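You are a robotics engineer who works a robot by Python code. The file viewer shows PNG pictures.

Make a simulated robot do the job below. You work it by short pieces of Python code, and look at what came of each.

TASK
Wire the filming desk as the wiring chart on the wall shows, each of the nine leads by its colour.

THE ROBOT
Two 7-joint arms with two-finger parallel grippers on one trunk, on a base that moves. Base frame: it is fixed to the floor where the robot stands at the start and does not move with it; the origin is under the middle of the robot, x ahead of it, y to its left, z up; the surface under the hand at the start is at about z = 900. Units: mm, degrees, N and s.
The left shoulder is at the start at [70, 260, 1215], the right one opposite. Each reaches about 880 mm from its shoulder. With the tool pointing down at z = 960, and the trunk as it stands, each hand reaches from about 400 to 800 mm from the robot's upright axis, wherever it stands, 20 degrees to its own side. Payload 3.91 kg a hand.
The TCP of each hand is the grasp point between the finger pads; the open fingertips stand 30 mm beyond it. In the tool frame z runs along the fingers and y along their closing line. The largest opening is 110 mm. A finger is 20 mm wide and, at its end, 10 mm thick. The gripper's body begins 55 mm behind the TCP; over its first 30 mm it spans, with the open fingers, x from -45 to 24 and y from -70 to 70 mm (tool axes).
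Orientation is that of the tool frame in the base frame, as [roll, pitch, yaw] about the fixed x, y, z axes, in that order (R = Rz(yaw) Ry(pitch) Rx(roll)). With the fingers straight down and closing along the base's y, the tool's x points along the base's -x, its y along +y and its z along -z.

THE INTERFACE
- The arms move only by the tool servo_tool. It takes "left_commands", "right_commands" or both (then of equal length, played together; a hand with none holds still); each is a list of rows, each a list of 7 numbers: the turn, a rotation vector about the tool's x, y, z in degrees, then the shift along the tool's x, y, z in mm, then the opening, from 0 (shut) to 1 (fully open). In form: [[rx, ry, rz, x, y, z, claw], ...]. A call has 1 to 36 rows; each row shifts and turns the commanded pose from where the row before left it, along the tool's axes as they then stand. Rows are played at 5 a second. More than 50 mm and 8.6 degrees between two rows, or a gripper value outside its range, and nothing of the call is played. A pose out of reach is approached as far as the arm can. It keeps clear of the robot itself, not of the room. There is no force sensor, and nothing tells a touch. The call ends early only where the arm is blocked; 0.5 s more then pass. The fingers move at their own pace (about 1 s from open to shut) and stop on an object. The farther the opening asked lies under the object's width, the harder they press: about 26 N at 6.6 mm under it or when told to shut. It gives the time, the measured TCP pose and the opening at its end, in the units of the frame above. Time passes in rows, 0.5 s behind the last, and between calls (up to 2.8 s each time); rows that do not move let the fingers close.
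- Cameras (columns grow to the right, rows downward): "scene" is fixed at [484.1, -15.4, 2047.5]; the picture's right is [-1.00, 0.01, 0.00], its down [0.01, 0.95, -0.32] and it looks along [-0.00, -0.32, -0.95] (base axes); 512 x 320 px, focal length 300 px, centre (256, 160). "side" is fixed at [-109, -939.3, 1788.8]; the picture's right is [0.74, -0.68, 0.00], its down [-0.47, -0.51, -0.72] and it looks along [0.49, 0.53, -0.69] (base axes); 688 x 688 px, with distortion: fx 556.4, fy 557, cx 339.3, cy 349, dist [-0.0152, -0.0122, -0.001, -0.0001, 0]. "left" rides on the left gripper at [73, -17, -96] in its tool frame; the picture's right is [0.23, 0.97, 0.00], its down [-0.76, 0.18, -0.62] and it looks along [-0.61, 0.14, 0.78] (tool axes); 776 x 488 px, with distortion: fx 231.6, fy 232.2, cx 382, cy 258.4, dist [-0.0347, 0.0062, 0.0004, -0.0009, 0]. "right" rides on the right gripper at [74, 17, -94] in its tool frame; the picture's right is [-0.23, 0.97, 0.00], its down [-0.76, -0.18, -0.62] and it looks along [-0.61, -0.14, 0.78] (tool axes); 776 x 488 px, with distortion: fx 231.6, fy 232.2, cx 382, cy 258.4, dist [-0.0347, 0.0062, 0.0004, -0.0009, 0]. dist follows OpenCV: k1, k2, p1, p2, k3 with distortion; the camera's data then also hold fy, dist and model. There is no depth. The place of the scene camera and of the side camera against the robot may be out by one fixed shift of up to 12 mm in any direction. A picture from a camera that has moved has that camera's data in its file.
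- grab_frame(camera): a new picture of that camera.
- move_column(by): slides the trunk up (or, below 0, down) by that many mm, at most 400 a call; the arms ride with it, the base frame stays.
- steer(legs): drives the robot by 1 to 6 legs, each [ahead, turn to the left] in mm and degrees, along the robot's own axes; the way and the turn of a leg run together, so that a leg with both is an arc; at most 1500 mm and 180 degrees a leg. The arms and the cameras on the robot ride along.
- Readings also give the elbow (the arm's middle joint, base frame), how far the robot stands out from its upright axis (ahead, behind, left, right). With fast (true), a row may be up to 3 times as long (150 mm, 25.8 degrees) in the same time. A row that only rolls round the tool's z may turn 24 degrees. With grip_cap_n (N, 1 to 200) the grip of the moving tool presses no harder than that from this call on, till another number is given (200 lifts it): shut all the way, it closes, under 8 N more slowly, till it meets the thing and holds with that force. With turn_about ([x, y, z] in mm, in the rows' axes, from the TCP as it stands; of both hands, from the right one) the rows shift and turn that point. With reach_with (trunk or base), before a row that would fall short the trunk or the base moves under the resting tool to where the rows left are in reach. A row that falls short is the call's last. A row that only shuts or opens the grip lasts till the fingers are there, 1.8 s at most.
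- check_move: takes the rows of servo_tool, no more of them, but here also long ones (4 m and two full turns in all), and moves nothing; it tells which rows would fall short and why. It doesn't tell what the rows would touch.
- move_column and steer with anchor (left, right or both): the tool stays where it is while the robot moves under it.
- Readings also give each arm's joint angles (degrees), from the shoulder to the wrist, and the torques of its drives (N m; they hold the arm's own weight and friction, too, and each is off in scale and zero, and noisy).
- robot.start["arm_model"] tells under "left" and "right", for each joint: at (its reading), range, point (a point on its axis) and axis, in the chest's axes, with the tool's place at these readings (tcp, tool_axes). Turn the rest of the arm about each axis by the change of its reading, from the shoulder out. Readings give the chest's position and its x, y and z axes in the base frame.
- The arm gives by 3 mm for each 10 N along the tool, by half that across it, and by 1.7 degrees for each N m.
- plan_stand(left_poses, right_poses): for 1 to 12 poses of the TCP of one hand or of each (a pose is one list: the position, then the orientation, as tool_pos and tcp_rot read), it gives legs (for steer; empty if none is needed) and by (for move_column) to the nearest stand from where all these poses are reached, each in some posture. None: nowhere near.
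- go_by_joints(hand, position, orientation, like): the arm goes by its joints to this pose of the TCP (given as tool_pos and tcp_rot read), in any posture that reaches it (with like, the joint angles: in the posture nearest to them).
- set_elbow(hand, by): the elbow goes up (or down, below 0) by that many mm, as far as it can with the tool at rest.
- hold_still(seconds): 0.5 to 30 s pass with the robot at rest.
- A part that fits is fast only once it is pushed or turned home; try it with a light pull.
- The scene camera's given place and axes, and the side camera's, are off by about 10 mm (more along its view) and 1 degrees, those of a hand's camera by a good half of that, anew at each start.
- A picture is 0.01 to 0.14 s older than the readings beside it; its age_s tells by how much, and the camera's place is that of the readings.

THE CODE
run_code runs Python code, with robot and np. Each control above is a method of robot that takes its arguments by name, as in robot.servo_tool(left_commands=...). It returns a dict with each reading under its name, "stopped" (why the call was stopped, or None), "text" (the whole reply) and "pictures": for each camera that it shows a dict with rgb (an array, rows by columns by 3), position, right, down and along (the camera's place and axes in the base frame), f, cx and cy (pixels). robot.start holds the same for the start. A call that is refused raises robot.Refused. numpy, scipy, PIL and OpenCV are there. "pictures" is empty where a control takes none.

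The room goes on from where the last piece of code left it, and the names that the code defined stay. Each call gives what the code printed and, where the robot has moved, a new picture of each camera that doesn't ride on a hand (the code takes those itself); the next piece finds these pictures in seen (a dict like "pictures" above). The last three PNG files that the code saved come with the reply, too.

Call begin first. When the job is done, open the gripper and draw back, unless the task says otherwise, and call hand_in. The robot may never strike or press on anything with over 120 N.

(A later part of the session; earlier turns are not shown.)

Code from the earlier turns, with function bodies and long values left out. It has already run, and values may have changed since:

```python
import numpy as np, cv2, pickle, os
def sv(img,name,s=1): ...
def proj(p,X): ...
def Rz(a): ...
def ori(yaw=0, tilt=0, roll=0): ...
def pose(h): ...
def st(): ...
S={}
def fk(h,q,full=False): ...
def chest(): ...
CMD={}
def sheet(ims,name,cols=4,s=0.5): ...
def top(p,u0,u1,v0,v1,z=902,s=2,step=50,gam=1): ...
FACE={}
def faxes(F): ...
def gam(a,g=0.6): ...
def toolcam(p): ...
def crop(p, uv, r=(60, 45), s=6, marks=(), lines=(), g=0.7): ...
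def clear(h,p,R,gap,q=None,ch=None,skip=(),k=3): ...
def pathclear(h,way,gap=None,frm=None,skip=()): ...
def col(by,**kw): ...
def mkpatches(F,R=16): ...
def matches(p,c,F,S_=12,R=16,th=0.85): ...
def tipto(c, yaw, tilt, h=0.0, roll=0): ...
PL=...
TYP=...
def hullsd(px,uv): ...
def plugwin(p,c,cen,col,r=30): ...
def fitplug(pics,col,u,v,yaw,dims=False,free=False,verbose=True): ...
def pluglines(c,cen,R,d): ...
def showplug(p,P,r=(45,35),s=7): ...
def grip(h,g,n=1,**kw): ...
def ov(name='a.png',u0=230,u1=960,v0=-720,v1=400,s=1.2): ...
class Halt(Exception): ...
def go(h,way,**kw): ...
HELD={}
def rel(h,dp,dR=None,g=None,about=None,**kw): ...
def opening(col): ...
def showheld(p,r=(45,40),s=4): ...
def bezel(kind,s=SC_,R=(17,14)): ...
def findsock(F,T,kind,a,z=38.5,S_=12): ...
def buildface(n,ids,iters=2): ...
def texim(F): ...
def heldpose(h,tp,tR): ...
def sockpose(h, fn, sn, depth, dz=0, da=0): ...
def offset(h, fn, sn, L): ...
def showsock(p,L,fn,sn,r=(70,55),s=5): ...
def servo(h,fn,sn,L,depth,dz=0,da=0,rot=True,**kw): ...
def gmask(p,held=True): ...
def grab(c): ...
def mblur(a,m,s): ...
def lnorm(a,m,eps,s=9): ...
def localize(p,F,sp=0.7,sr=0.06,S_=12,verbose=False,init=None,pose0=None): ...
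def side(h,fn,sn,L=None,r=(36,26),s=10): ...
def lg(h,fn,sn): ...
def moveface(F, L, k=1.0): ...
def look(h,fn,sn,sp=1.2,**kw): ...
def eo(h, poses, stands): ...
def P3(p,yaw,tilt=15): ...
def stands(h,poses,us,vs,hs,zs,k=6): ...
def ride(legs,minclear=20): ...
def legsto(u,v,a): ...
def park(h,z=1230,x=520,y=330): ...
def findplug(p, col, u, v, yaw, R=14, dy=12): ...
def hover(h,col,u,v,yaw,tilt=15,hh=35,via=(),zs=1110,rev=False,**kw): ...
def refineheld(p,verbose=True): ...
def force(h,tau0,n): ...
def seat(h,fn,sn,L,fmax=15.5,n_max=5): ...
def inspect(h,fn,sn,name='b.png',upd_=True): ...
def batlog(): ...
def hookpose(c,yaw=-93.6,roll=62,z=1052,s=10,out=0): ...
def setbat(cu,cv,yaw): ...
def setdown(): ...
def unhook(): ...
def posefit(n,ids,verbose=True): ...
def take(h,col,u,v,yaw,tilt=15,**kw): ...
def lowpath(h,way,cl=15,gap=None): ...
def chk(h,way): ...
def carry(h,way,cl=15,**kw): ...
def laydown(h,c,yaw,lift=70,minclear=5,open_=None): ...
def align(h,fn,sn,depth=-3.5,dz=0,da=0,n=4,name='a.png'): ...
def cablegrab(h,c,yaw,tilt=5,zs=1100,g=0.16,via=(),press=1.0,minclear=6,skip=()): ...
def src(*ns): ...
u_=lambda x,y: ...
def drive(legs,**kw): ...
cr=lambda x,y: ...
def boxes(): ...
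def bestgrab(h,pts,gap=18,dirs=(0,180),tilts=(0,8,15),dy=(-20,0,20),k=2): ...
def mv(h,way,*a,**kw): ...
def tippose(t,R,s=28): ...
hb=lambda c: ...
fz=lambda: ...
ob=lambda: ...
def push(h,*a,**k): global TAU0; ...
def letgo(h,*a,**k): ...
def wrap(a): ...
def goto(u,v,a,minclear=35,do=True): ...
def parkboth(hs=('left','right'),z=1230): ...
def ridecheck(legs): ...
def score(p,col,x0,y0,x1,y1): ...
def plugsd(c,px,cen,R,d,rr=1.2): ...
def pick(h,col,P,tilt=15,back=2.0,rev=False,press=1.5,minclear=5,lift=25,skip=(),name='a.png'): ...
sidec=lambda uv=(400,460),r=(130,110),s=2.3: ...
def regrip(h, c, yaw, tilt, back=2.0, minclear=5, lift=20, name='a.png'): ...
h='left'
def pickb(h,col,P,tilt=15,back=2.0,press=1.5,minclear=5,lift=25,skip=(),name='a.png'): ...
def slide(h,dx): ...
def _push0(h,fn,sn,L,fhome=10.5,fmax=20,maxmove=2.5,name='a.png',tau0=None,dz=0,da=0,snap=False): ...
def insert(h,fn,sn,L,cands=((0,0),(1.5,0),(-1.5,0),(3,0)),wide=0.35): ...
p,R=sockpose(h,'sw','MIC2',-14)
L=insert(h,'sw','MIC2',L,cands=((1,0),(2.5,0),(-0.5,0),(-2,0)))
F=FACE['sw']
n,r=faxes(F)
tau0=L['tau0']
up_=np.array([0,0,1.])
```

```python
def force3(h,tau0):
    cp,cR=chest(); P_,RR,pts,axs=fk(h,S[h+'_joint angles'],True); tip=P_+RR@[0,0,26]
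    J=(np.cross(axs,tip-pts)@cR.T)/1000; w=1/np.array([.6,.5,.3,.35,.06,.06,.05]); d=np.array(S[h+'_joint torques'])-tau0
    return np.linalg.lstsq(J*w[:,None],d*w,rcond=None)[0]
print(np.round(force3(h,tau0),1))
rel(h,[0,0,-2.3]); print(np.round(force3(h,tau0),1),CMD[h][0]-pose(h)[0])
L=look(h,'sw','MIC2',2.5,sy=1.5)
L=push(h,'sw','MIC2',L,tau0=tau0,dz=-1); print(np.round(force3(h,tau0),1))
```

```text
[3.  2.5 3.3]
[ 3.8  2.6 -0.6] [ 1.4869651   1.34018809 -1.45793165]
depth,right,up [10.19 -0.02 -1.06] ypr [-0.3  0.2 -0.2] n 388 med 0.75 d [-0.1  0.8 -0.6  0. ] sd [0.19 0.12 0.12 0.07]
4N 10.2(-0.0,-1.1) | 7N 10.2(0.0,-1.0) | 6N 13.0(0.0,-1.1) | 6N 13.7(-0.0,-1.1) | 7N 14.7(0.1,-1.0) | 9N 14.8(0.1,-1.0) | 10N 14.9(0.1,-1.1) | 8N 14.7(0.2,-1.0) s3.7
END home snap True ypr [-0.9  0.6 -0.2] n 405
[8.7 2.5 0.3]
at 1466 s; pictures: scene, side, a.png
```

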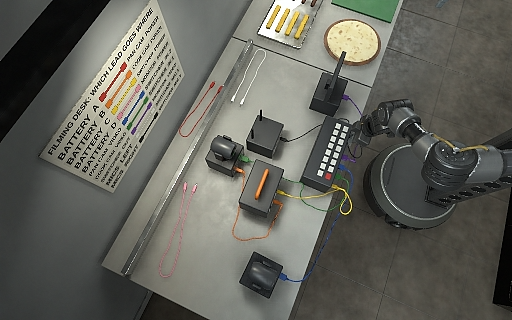

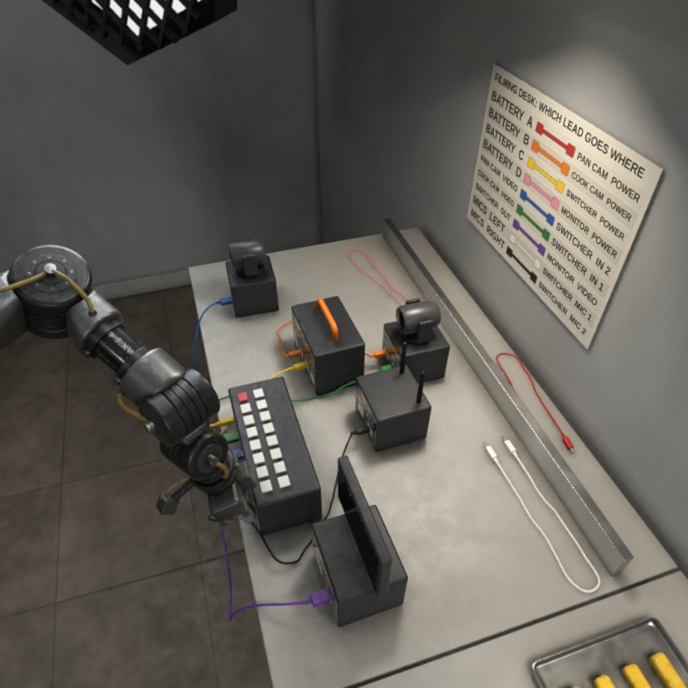

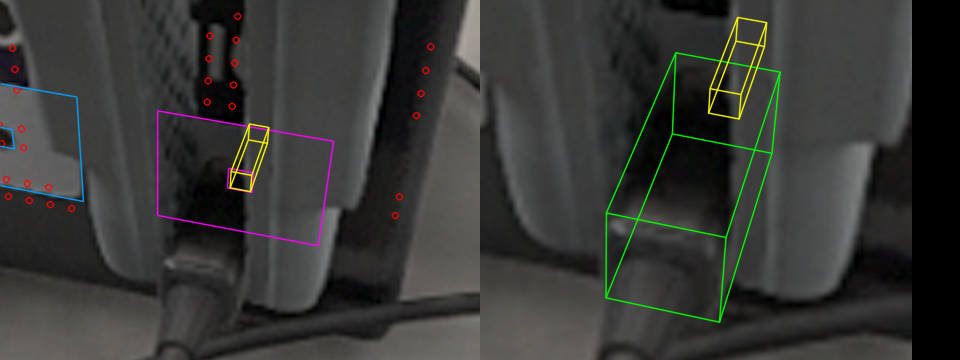

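```python
moveface(F,L); letgo(h,'sw','MIC2',L,wide=0.35)
stands('right',[P3(tipto((760,-400),90,15,0)[0],90,15),P3([522,-249,964],0,15)],[0,50,100],[-350,-250,-150],[-10,0,15],[1250,1320,1390])
def stands_neg(*a,**k): return stands(*a,**k)
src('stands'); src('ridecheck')
```

```text
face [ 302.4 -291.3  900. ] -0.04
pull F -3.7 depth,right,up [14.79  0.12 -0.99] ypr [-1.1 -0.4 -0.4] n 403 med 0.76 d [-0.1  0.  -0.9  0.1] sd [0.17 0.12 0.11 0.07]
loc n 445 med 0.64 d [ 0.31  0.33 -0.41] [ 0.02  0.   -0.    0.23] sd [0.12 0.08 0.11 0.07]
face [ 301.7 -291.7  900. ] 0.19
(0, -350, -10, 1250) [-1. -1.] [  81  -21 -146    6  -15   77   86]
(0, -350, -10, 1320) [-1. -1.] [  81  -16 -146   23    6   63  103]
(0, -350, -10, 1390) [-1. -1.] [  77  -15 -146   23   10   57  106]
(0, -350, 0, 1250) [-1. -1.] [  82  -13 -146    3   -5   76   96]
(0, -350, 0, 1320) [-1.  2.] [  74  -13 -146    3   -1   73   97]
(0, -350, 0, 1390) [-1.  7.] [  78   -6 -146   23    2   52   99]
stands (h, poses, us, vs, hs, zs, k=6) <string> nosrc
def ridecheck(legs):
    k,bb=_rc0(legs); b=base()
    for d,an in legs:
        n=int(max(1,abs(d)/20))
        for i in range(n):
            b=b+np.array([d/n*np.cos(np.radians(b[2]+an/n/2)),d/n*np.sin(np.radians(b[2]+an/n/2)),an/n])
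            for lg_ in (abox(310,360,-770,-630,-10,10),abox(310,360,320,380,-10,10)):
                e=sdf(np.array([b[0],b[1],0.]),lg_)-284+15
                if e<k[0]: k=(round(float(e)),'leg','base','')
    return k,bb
at 1471 s; pictures: scene, side, b.png
```

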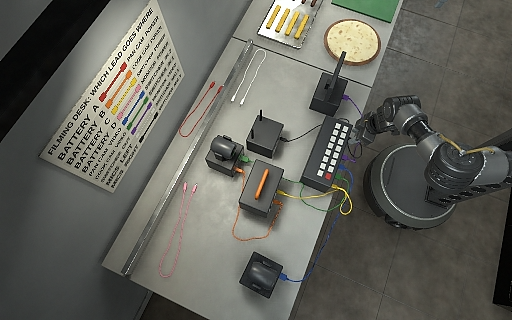

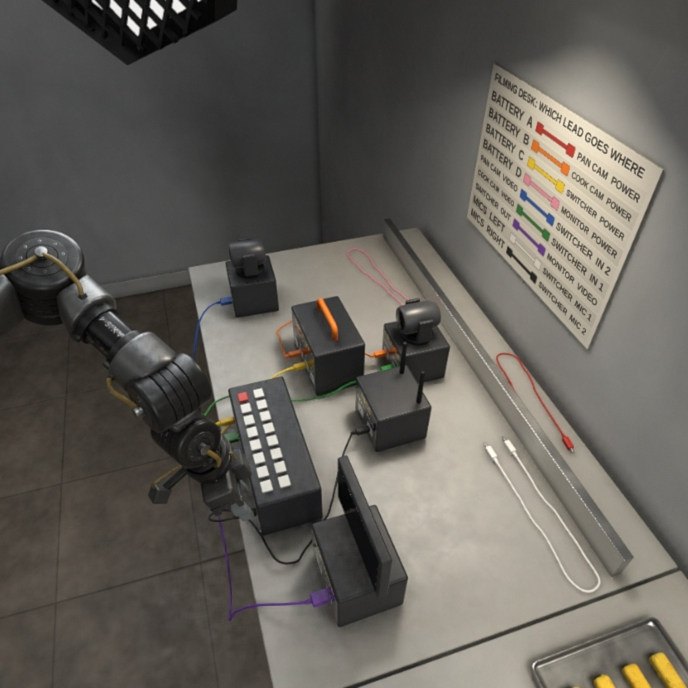

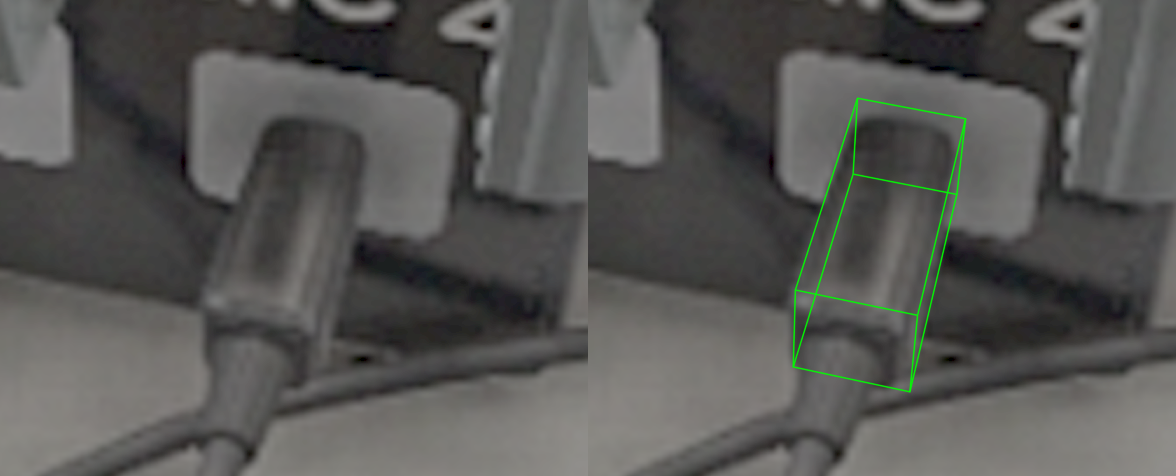

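```python
go(h,[([255,-402,1100],ori(-5,15)),([290,-400,1200],ori(-80,10))],step=35,minclear=7)
print(ridecheck([[274,0],[0,-22]])); drive([[274,0]]); drive([[0,-22]],anchor='left'); st()
go(h,[([680,-430,1160],ori(-170,8),opening('white')),([745,-440,1080],ori(-268,12))],step=35); st()
a=grab(h); sv(top(a,680,860,-520,-300,s=3.5),'b.png',1); P=findplug(a,'white',760,-400,90); sv(showplug(a,P,(45,40),6),'a.png',1)
```

```text
left at [ 288.2 -398.4 1200.9] err [-1.8  1.6  0.9] [-0.2 -0.1 -0.1] gap 38.8
((57, 'screen', 'finger', 'left'), array([ -18., -659.,  -20.]))
base [ -15. -652.] 2.1 None
base [ -16. -656.] -20.2 None
left [ 568.4 -392.3 1200. ] ytr [-80.7  10.3   0.3] gap 38.8 q [128.8, 66.2, -120.6, 109.1, -80.3, 19.1, 71.4] elb [ 393. -173. 1450.]
right [  369.9 -1085.4  1249. ] ytr [4.3 4.5 0.6] gap 110.0 q [129.0, 35.8, -118.7, 109.2, -71.9, 24.8, 136.1] elb [  135. -1204.  1544.]
base [ -16. -656.] -20.2 chest z 1351.4 t 1484.1 None
left at [ 746.3 -439.3 1079.9] err [ 1.3  0.7 -0.1] [0.1 0.1 0.3] gap 22.8
left [ 746.3 -439.3 1079.9] ytr [92.3 12.1  0.1] gap 22.8 q [102.7, 23.2, -144.7, 48.2, -68.0, 32.9, -132.7] elb [ 515. -436. 1403.]
right [  370.1 -1085.3  1248.8] ytr [4.3 4.5 0.6] gap 110.0 q [129.2, 35.8, -118.7, 109.1, -72.0, 25.0, 136.0] elb [  134. -1202.  1539.]
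base [ -16. -656.] -20.2 chest z 1350.3 t 1489.7 None
white plug [ 757.14 -401.69   91.13] rms 0.25 n 433
at 1490 s; pictures: scene, side, b.png, a.png
```

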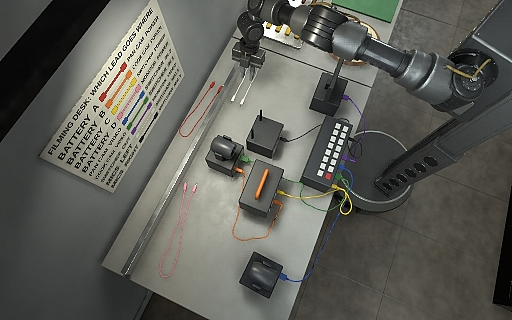

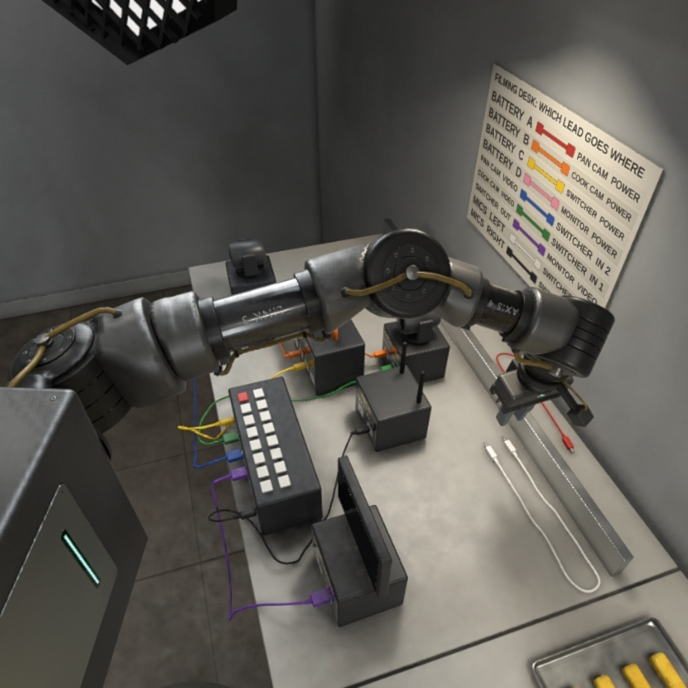

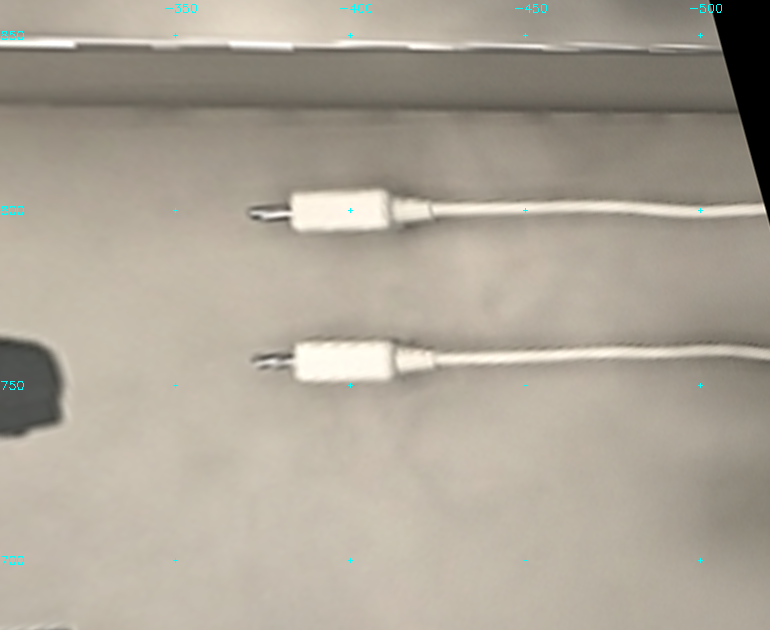

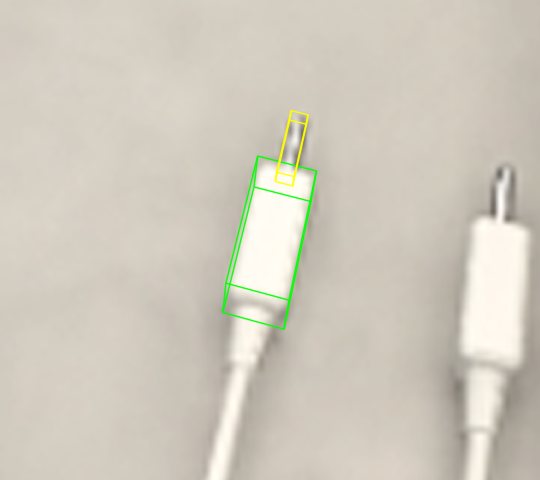

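```python
rel('right',[0,0,60],step=30); col(-100,anchor='left'); drive([[0,-8]],anchor='left'); st()
P=findplug(a,'white',800,-400,91)
p,R=tipto(P['c'][:2],P['yaw'],15,0); print(clear(h,p,R,23,k=3)); print(chk(h,[(p+[0,0,100],R),(p,R)]))
import inspect as _i; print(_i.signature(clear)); print(clear(h,*pose(h),23,q=S['left_joint angles'],ch=chest(),k=5))
```

```text
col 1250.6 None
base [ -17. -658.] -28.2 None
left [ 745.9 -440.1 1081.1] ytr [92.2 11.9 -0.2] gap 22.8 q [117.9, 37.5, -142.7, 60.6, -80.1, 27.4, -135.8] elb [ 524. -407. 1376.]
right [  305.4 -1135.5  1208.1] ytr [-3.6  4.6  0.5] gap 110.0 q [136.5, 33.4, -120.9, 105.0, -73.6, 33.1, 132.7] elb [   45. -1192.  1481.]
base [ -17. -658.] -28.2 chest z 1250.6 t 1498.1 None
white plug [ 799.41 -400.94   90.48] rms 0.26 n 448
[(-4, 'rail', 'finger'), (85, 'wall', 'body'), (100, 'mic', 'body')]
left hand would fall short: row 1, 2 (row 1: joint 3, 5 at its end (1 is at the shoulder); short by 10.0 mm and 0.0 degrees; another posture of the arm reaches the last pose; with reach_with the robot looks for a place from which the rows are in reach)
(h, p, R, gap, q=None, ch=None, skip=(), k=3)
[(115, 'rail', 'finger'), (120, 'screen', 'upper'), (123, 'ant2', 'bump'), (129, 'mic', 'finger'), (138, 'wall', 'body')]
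at 1498 s; pictures: scene, side
```

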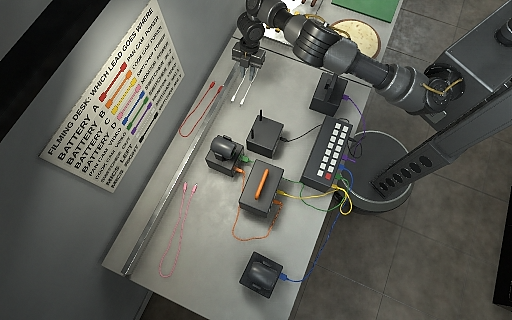

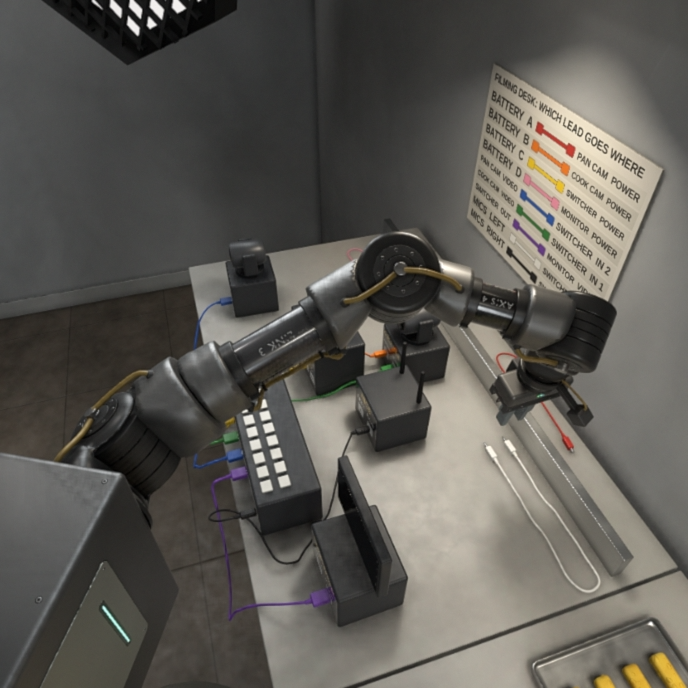

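```python
p,R=tipto((757,-402),91,15,0); print(clear(h,p,R,23,k=3)); print(chk(h,[(p+[0,0,100],R),(p,R)]))
P=hover(h,'white',757,-402,91,15,zs=1030); sv(showplug(grab(h),P,(45,40),6),'a.png',1); st()
```

```text
[(26, 'rail', 'body'), (76, 'mic', 'body'), (91, 'ant2', 'body')]
every row is in reach
left at [ 754.1 -406.   966.7] err [-3.   2.7  0.1] [ 0.1  0.2 -0. ] gap 22.8
white plug [ 748.52 -398.34   69.61] rms 0.59 n 638
left [ 754.1 -406.   966.7] ytr [91.  15.1  0.2] gap 22.8 q [103.9, 39.8, -140.2, 56.4, -71.8, 20.6, -135.8] elb [ 541. -403. 1300.]
right [  305.3 -1135.4  1208.2] ytr [-3.6  4.6  0.5] gap 110.0 q [136.5, 33.4, -120.9, 104.9, -73.7, 33.1, 132.6] elb [   45. -1192.  1481.]
base [ -17. -658.] -28.2 chest z 1250.2 t 1499.4 None
at 1499 s; pictures: scene, side, a.png
```

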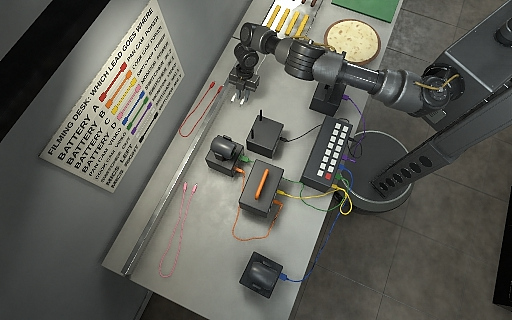

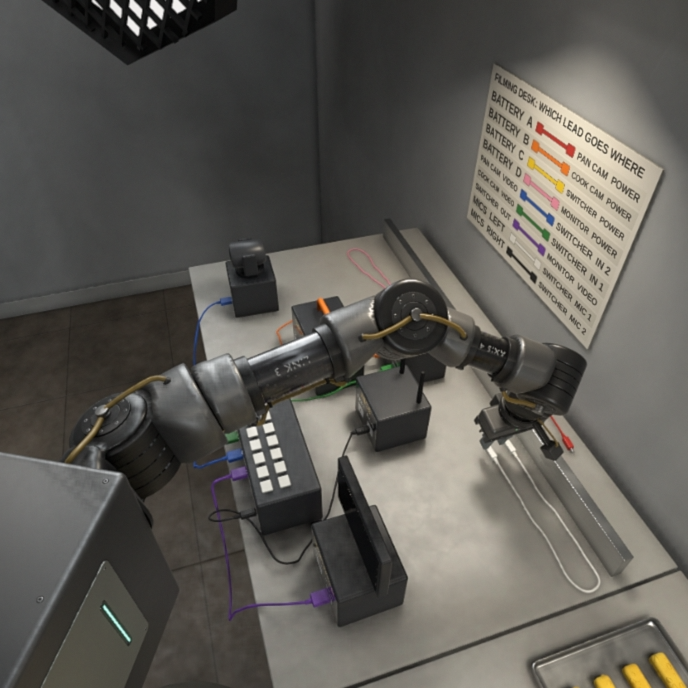

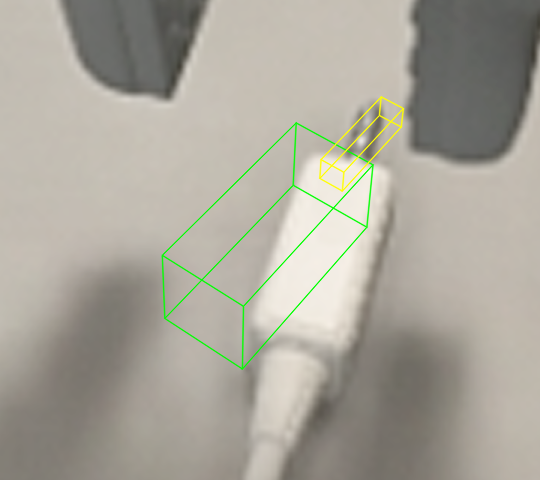

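```python
a=grab(h); sv(top(a,730,790,-440,-365,z=910.5,s=10,step=10),'a.png',1)
def mkP(col,u,v,yaw):
    d=PL[TYP[col]]; Q=dict(P); Q.update(c=np.array([u,v,900+d['H']/2]),yaw=yaw,R=Rz(yaw),d=d,rms=0.); return Q
print(P.keys()); P=mkP('white',757.1,-401.7,91.1); sv(showplug(a,P,(45,40),6),'b.png',1)
```

```text
dict_keys(['c', 'yaw', 'R', 'd', 'rms', 'col'])
at 1499 s; pictures: a.png, b.png
```

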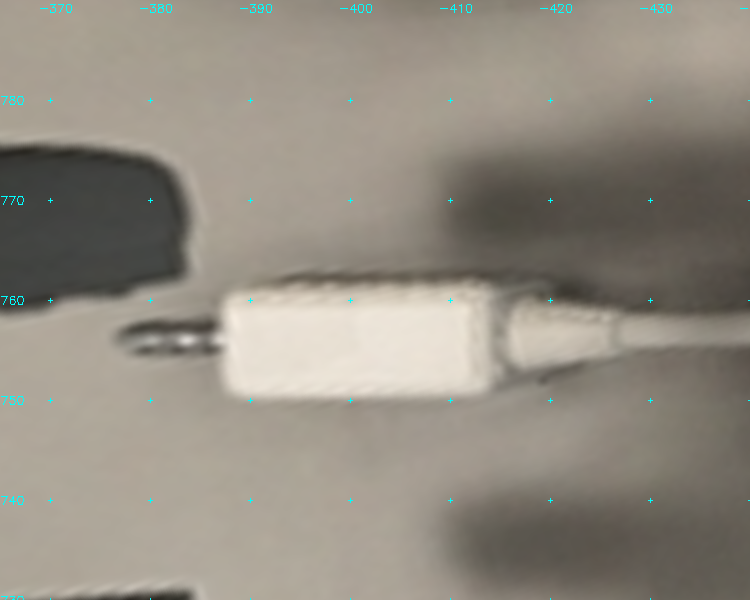

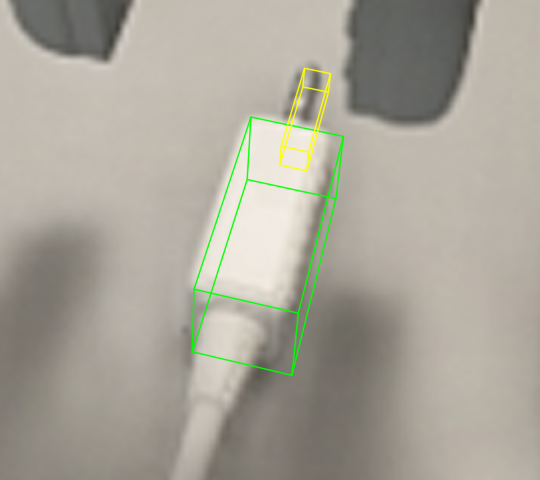

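```python
P=mkP('white',755.8,-400.7,90.6); b,c=pickb(h,'white',P); sv(np.hstack([showheld(c,(30,36),8),crop(c,proj(toolcam(c),HELD[h]['c']),(30,36),8,g=1.3)]),'b.png',1)
```

```text
white plug [ 756.33 -409.08   67.53] rms 0.58 n 689
lateral -0.4 along -8.4
gap 11.0 TCP z 931.9 expected 931.6 pitch 15.26 [-2.06  0.15 26.5 ]
at 1503 s; pictures: scene, side, a.png, b.png
```

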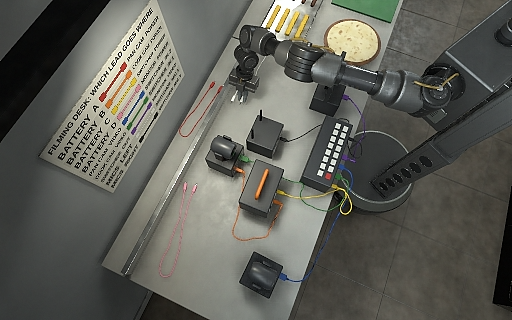

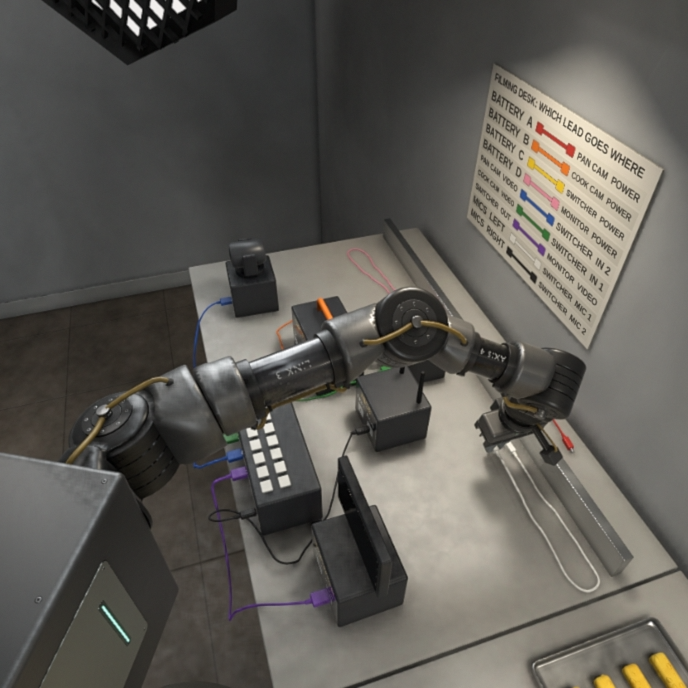

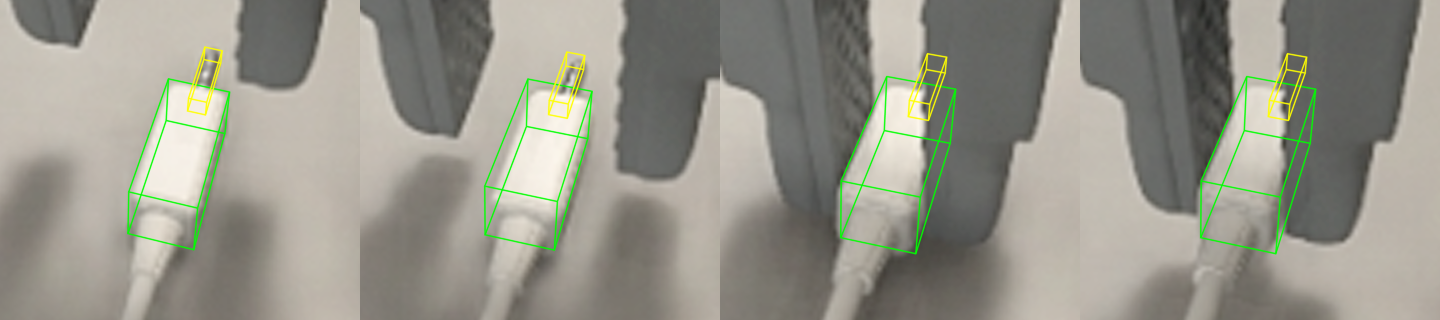

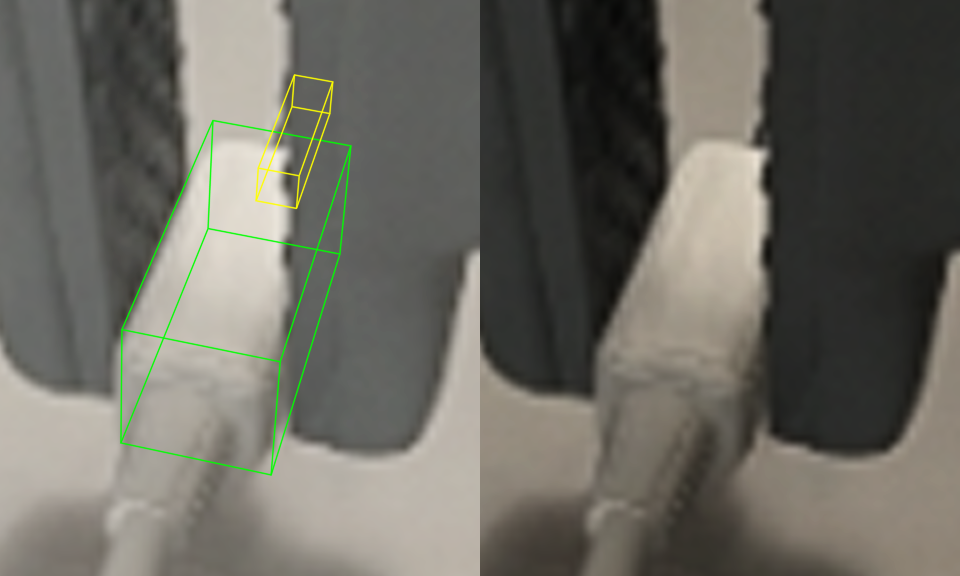

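```python
def _push0(h,fn,sn,L,fhome=10.5,fmax=20,maxmove=2.5,name='a.png',tau0=None,dz=0,da=0,snap=False):
    F=FACE[fn]; n,r=faxes(F); H=HELD[h]; pin=H['d']['pin']
    tau0=np.array(S[h+'_joint torques']) if tau0 is None else tau0; why='steps'; last=L['o'][0]; x0=L['x'][:3].copy(); log=[]; f=0; f3=np.zeros(3); stills=0
    for k in range(28):
        o=L['o']-[0,da,dz]; off=np.hypot(o[1],o[2]); stp=2.0 if (o[0]<pin-2.2 and not snap) else 1.2
        if o[0]<-0.3 and f<2: stp=(1.5 if off<0.55 else (0.6 if o[0]<-1.5 or k>3 else 0))
        cor=np.zeros(3) if o[0]>0.8 or f>2 else -0.7*(r*o[1]+np.array([0,0,o[2]]))
        if o[0]>2.8: cor=np.array([0,0,np.clip(-0.3*(f3[2]+1.5),-1.2,0.6)])-r*np.clip(0.1*(f3@r),-.5,.5)
        f0=f; rel(h,n*stp+cor); f=force(h,tau0,n); f3=force3(h,tau0); a=grab(h); L=localize(a,F,2.5,sy=1.5); L['o'],an=offset(h,fn,sn,L); L['pic']=a; slid=-(L['x'][:3]-x0)@n
        log.append('%.0fN(z%.0f) %.1f(%.1f,%.1f)%s'%(f,f3[2],*L['o'],' s%.1f'%slid if slid>1.8 else ''))
        if L['n']<12: why='lost'; break
        still=L['o'][0]-last<0.25; stills=stills+1 if still else 0
        if L['o'][0]<1.2 and still and f>5.5: why='blocked'; break
        if L['o'][0]-last>2.3 and f0>6 and L['o'][0]>pin-5: snap=True
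        if (L['o'][0]>=pin-2.2 or snap) and still and (f>fhome or slid>2.2 or (stills>1 and f>8.5)): why='home'; break
        if f>fmax: why='force'; break
        if slid>maxmove and still: why='device slides'; break
        last=L['o'][0]
    print(' | '.join(log)); print('END',why,'snap',snap,'ypr',np.round(an,1),'n',L['n']); L['tau0']=tau0; L['why']=why
    sheet([showsock(L['pic'],L,fn,sn,(60,45),4),showheld(L['pic'],(36,30),6)],name,2,1)
    return L
slide(h,-1.5); R0=CMD[h][1]
go(h,[([735,-415,1020],R0),([680,-470,1080],ori(-215,10)),([630,-490,1100],ori(-150,10)),([610,-470,1100],ori(-90,12))],step=28); im1=sidec((500,490),(130,110),2.3)
col(95,anchor='left'); drive([[0,30]],anchor='left'); st()
p,R=sockpose(h,'mic','LEFT',-14); print(p,clear(h,p,R,11),clear(h,*sockpose(h,'mic','LEFT',14),11))
W=[([560,-410,1100],ori(-45,15)),([500,-340,1085],ori(-10,15)),(p+[0,0,90],R)]
print(pathclear(h,W+[(p,R)])); go(h,W,step=28); im2=sidec((450,480),(130,110),2.3)
sheet([im1,im2],'a.png',2,1)
```

```text
left at [ 611.2 -469.7 1101. ] err [1.2 0.3 1. ] [-0.  -0.1 -0.1] gap 11.0
col 1348.1 None
base [ -16. -654.] 2.0 None
left [ 609.5 -467.8 1100. ] ytr [-89.8  12.   -0.2] gap 10.9 q [104.3, 17.4, -120.3, 72.2, -58.4, 27.7, 57.6] elb [ 401. -293. 1423.]
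right [ 501.8 -908.  1302.1] ytr [26.8  4.3  0.5] gap 110.0 q [136.0, 33.5, -120.1, 104.9, -74.5, 32.9, 132.4] elb [  310. -1093.  1575.]
base [ -16. -654.] 2.0 chest z 1348.1 t 1519.2 None
[ 498.31994591 -249.50106629  963.50906379] [(19, 'sw', 'camera'), (21, 'keys', 'camera'), (24, 'bat', 'body')] [(3, 'mic', 'finger'), (21, 'sw', 'camera'), (24, 'bat', 'body')]
[(43, 'screen', 'body'), (40, 'screen', 'body'), (41, 'mic', 'finger'), (19, 'sw', 'camera')]
left at [ 497.6 -250.2 1053.3] err [-0.8 -0.7 -0.2] [-0.3 -0.3 -0.3] gap 11.0
at 1523 s; pictures: scene, side, a.png
```

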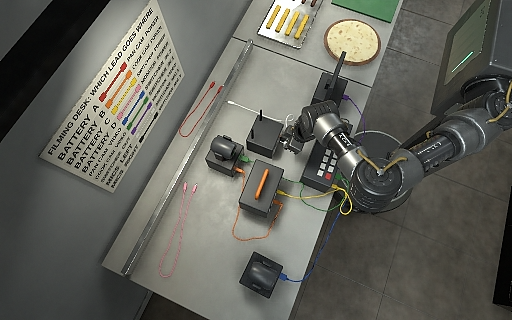

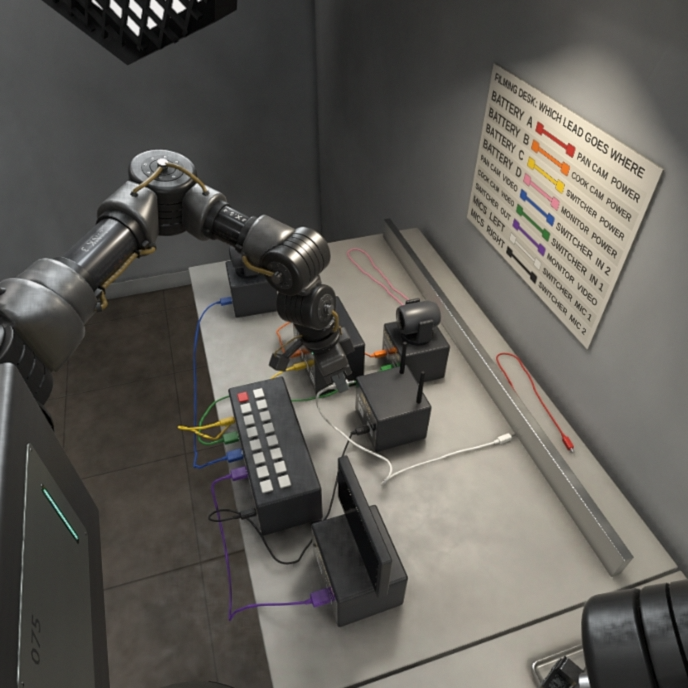

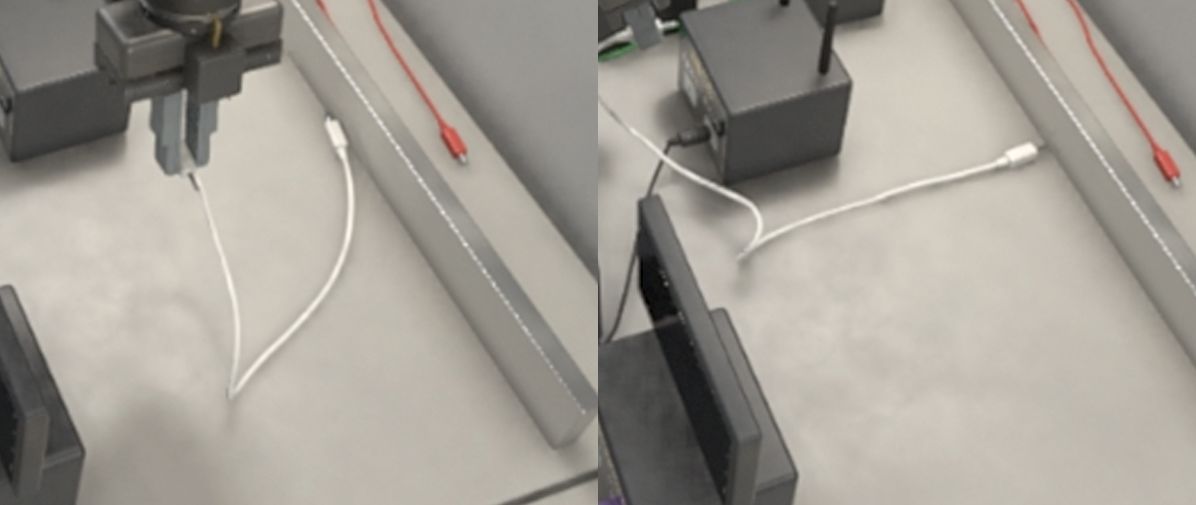

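```python
go(h,(p,R),step=15,minclear=8)
L=align(h,'mic','LEFT'); sv(gam(L['pic']['rgb'][::-1,::-1].copy(),0.6),'b.png',1.3)
```

```text
left at [ 499.1 -248.1  964.9] err [0.8 1.4 1.4] [ 0.1  0.2 -0. ] gap 10.9
depth,right,up [-12.99  -0.69  -0.06] ypr [0.1 0.1 0. ] n 66 med 0.73 d [ 0.7 -0.2 -0.7 -0.1] sd [0.22 0.06 0.11 0.17]
face [ 546.6 -269.   900. ] 0.78
depth,right,up [-4.22  0.13  0.15] ypr [-0.1  0.1  0. ] n 76 med 0.7 d [-0.3  0.3  0.6  0.1] sd [0.18 0.05 0.1  0.16]
at 1526 s; pictures: scene, side, a.png, b.png
```

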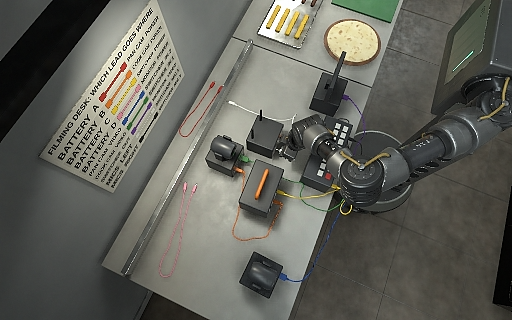

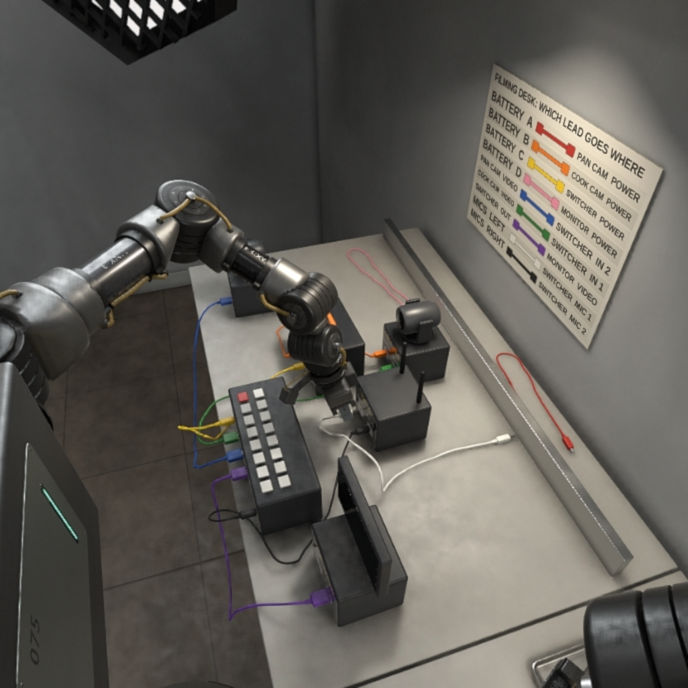

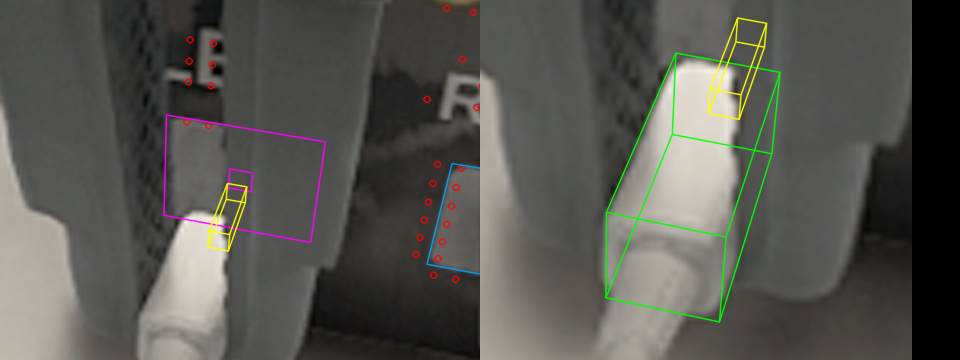

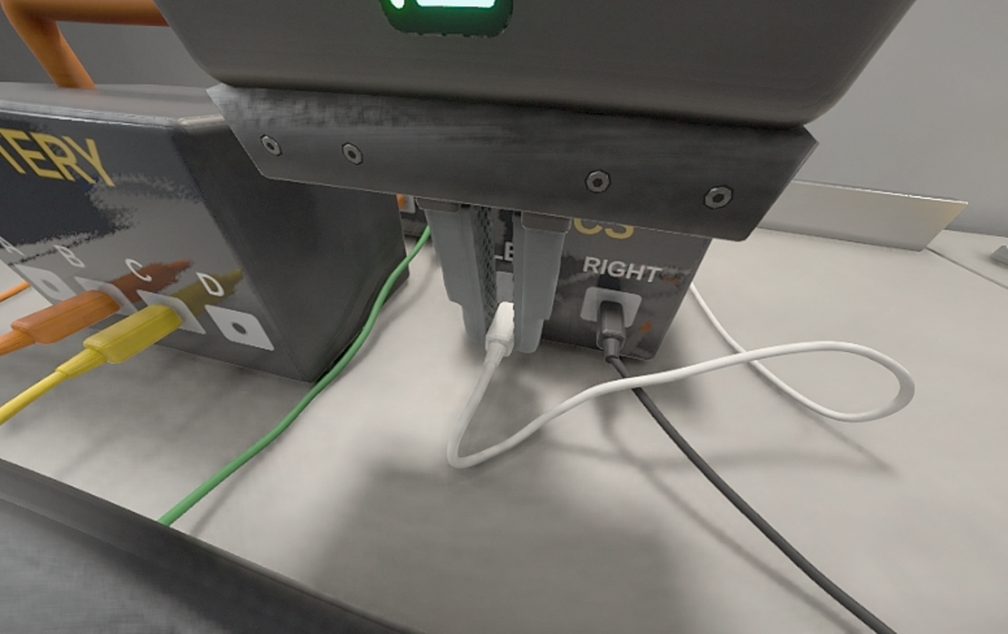

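```python
L=insert(h,'mic','LEFT',L,cands=((0,0),(-1.5,0),(1.5,0),(3,0)))
```

```text
0N(z0) -3.1(-0.4,-0.1) | 0N(z-0) -1.6(0.4,-0.3) | -0N(z0) -1.1(0.5,-0.4) | -0N(z1) -0.7(-0.1,-0.0) | 0N(z-1) 0.6(-0.4,0.3) | 1N(z-1) 2.0(-0.0,-0.3) | 2N(z0) 3.4(-0.1,-0.2) | 2N(z-2) 5.0(-0.1,-0.2) | 3N(z-1) 6.7(-0.0,-0.3) | 4N(z-1) 7.3(-0.0,-0.2) | 6N(z-2) 8.3(-0.0,-0.2) | 8N(z-3) 9.0(-0.0,-0.2) | 7N(z-3) 11.6(-0.0,-0.2) | 8N(z-1) 13.2(-0.0,-0.2) | 8N(z-1) 13.6(-0.0,-0.2) | 9N(z1) 13.8(-0.0,-0.3) | 11N(z-3) 13.7(-0.1,-0.3)
END home snap True ypr [0.5 0.6 0.1] n 85
face [ 548.  -268.1  900. ] 0.31
pull F -3.5 depth,right,up [13.59 -0.13 -0.08] ypr [ 0.8 -0.4  0.1] n 89 med 0.67 d [-0.3 -0.5 -1.7 -0.2] sd [0.18 0.05 0.1  0.14]
loc n 123 med 0.69 d [ 0.59 -0.75 -0.15] [-0.04  0.02 -0.   -0.05] sd [0.12 0.05 0.09 0.1 ]
face [ 547.4 -267.3  900. ] 0.27
at 1539 s; pictures: scene, side, a.png, b.png
```

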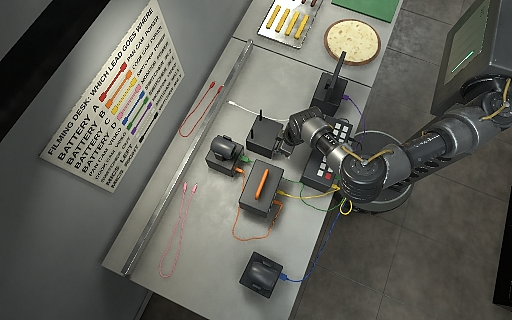

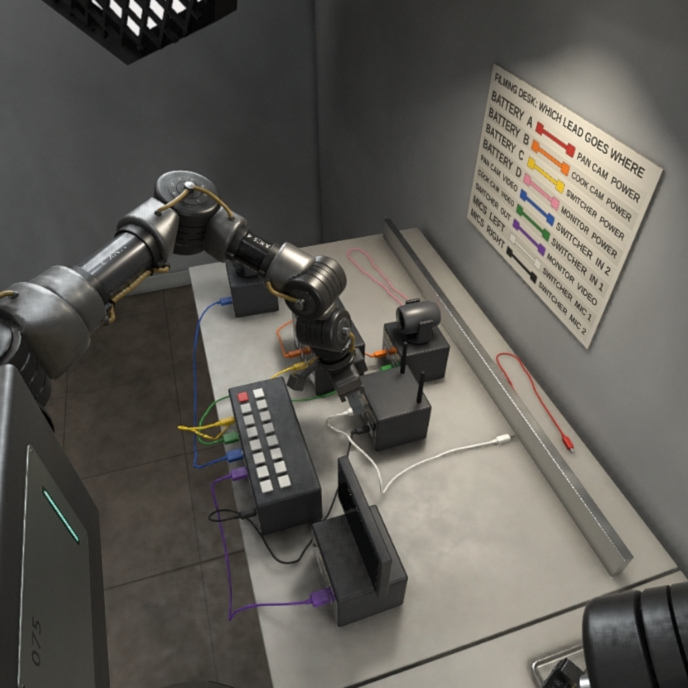

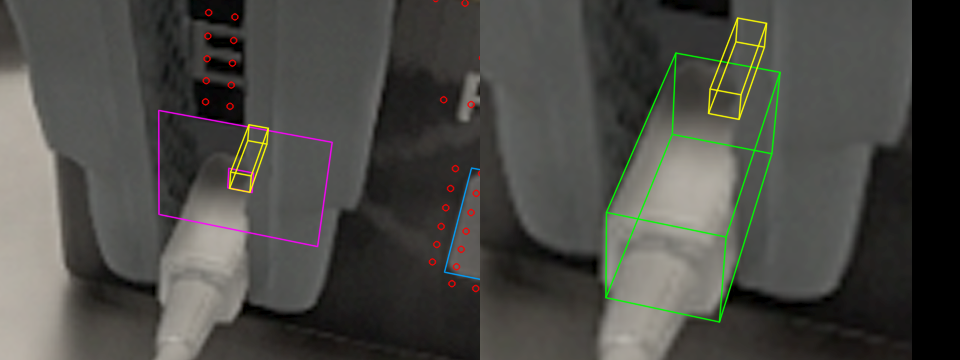

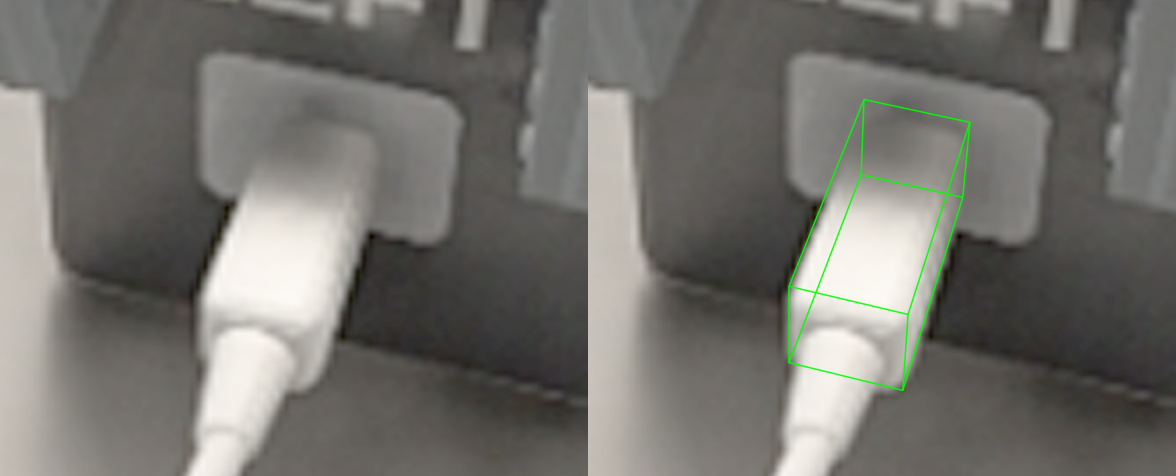

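```python
stands('left',[P3(tipto((797,-385),5,15,0)[0],5,15)],[-15],[-655],[2,-8,-18],[1280,1348])
go(h,[([510,-250,1150],ori(0,15)),([640,-400,1150],ori(0,15),opening('white')),([720,-400,1120],ori(0,18))],step=35,minclear=4); st()
a=grab(h); sv(top(a,700,860,-470,-310,s=4),'b.png',1); P=findplug(a,'white',797,-385,5)
```

```text
(-15, -655, -18, 1348) [29.] [  78   31 -112   31  -52   10  123]
(-15, -655, -18, 1280) [25.] [  87   36 -111   43  -59    6  125]
(-15, -655, -8, 1280) [1.] [  84    9 -146   16  -43   40  139]
(-15, -655, 2, 1280) [-1.] [  86    1 -146   20  -11   51  171]
(-15, -655, -8, 1348) [-1.] [  76    9 -146   11  -27   45  155]
(-15, -655, 2, 1348) [-1.] [  82    2 -146   23   -8   43  171]
left at [ 718.7 -400.2 1121.2] err [-1.3 -0.2  1.2] [0.1 0.1 0. ] gap 22.8
left [ 718.7 -400.2 1121.2] ytr [ 0.  17.9  0.1] gap 22.8 q [101.1, 12.6, -116.6, 49.1, -63.6, 13.1, 129.1] elb [ 413. -327. 1400.]
right [ 503.2 -907.5 1302.6] ytr [26.8  4.3  0.5] gap 110.0 q [136.6, 33.2, -120.0, 104.2, -75.1, 33.7, 131.8] elb [  311. -1089.  1570.]
base [ -16. -654.] 2.0 chest z 1340.3 t 1542.8 None
white plug [ 799.67 -378.31   -1.14] rms 0.24 n 342
at 1543 s; pictures: scene, side, b.png
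```

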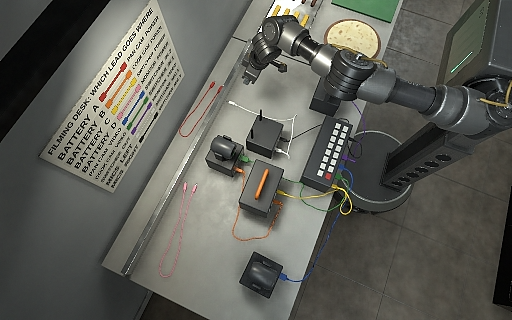

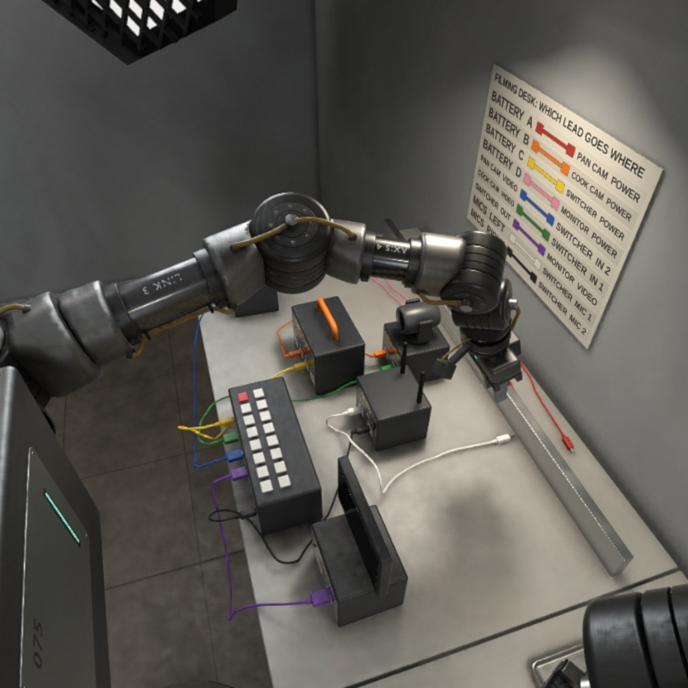

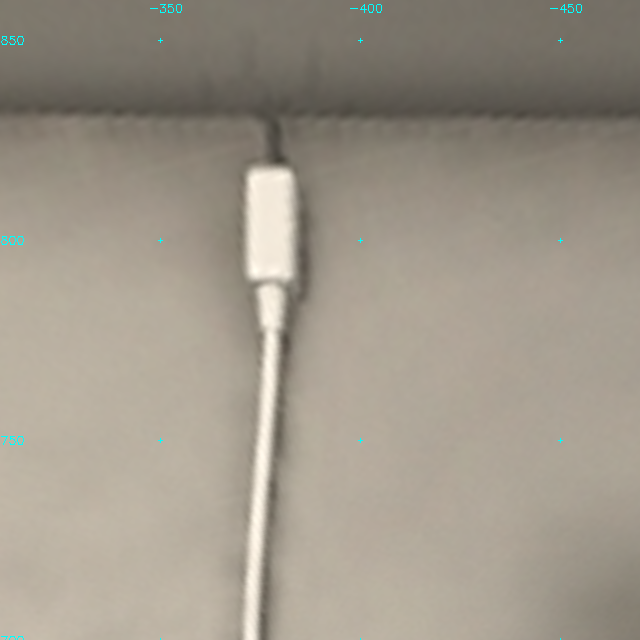

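```python
for t in (10,15): print(clear(h,*tipto((798,-378),-1,t,0),23))
drive([[0,-21]],anchor='left')
p,R=tipto((798,-378),-1,15,35); go(h,[([p[0],p[1],1070],R),(p,R)],step=25); st()
a=grab(h); sv(top(a,765,835,-410,-345,z=910.5,s=10,step=10),'a.png',1)
```

```text
[(19, 'rail', 'finger'), (55, 'mic', 'camera'), (68, 'ant2', 'camera')]
[(19, 'rail', 'finger'), (48, 'mic', 'camera'), (62, 'ant2', 'camera')]
base [ -19. -658.] -18.4 None
left at [ 791.4 -378.7  969.4] err [ 0.1 -0.8  2.8] [ 0.1 -0.1 -0.2] gap 22.8
left [ 791.4 -378.7  969.4] ytr [-1.2 15.1  0.1] gap 22.8 q [85.2, 36.7, -118.6, 42.5, -51.2, 11.9, 122.5] elb [ 496. -341. 1305.]
right [  382.3 -1075.4  1302.3] ytr [6.1 4.3 0.6] gap 110.0 q [135.5, 33.7, -119.3, 104.7, -75.1, 32.7, 132.2] elb [  137. -1179.  1572.]
base [ -19. -658.] -18.4 chest z 1348.9 t 1550.3 None
at 1550 s; pictures: scene, side, a.png
```

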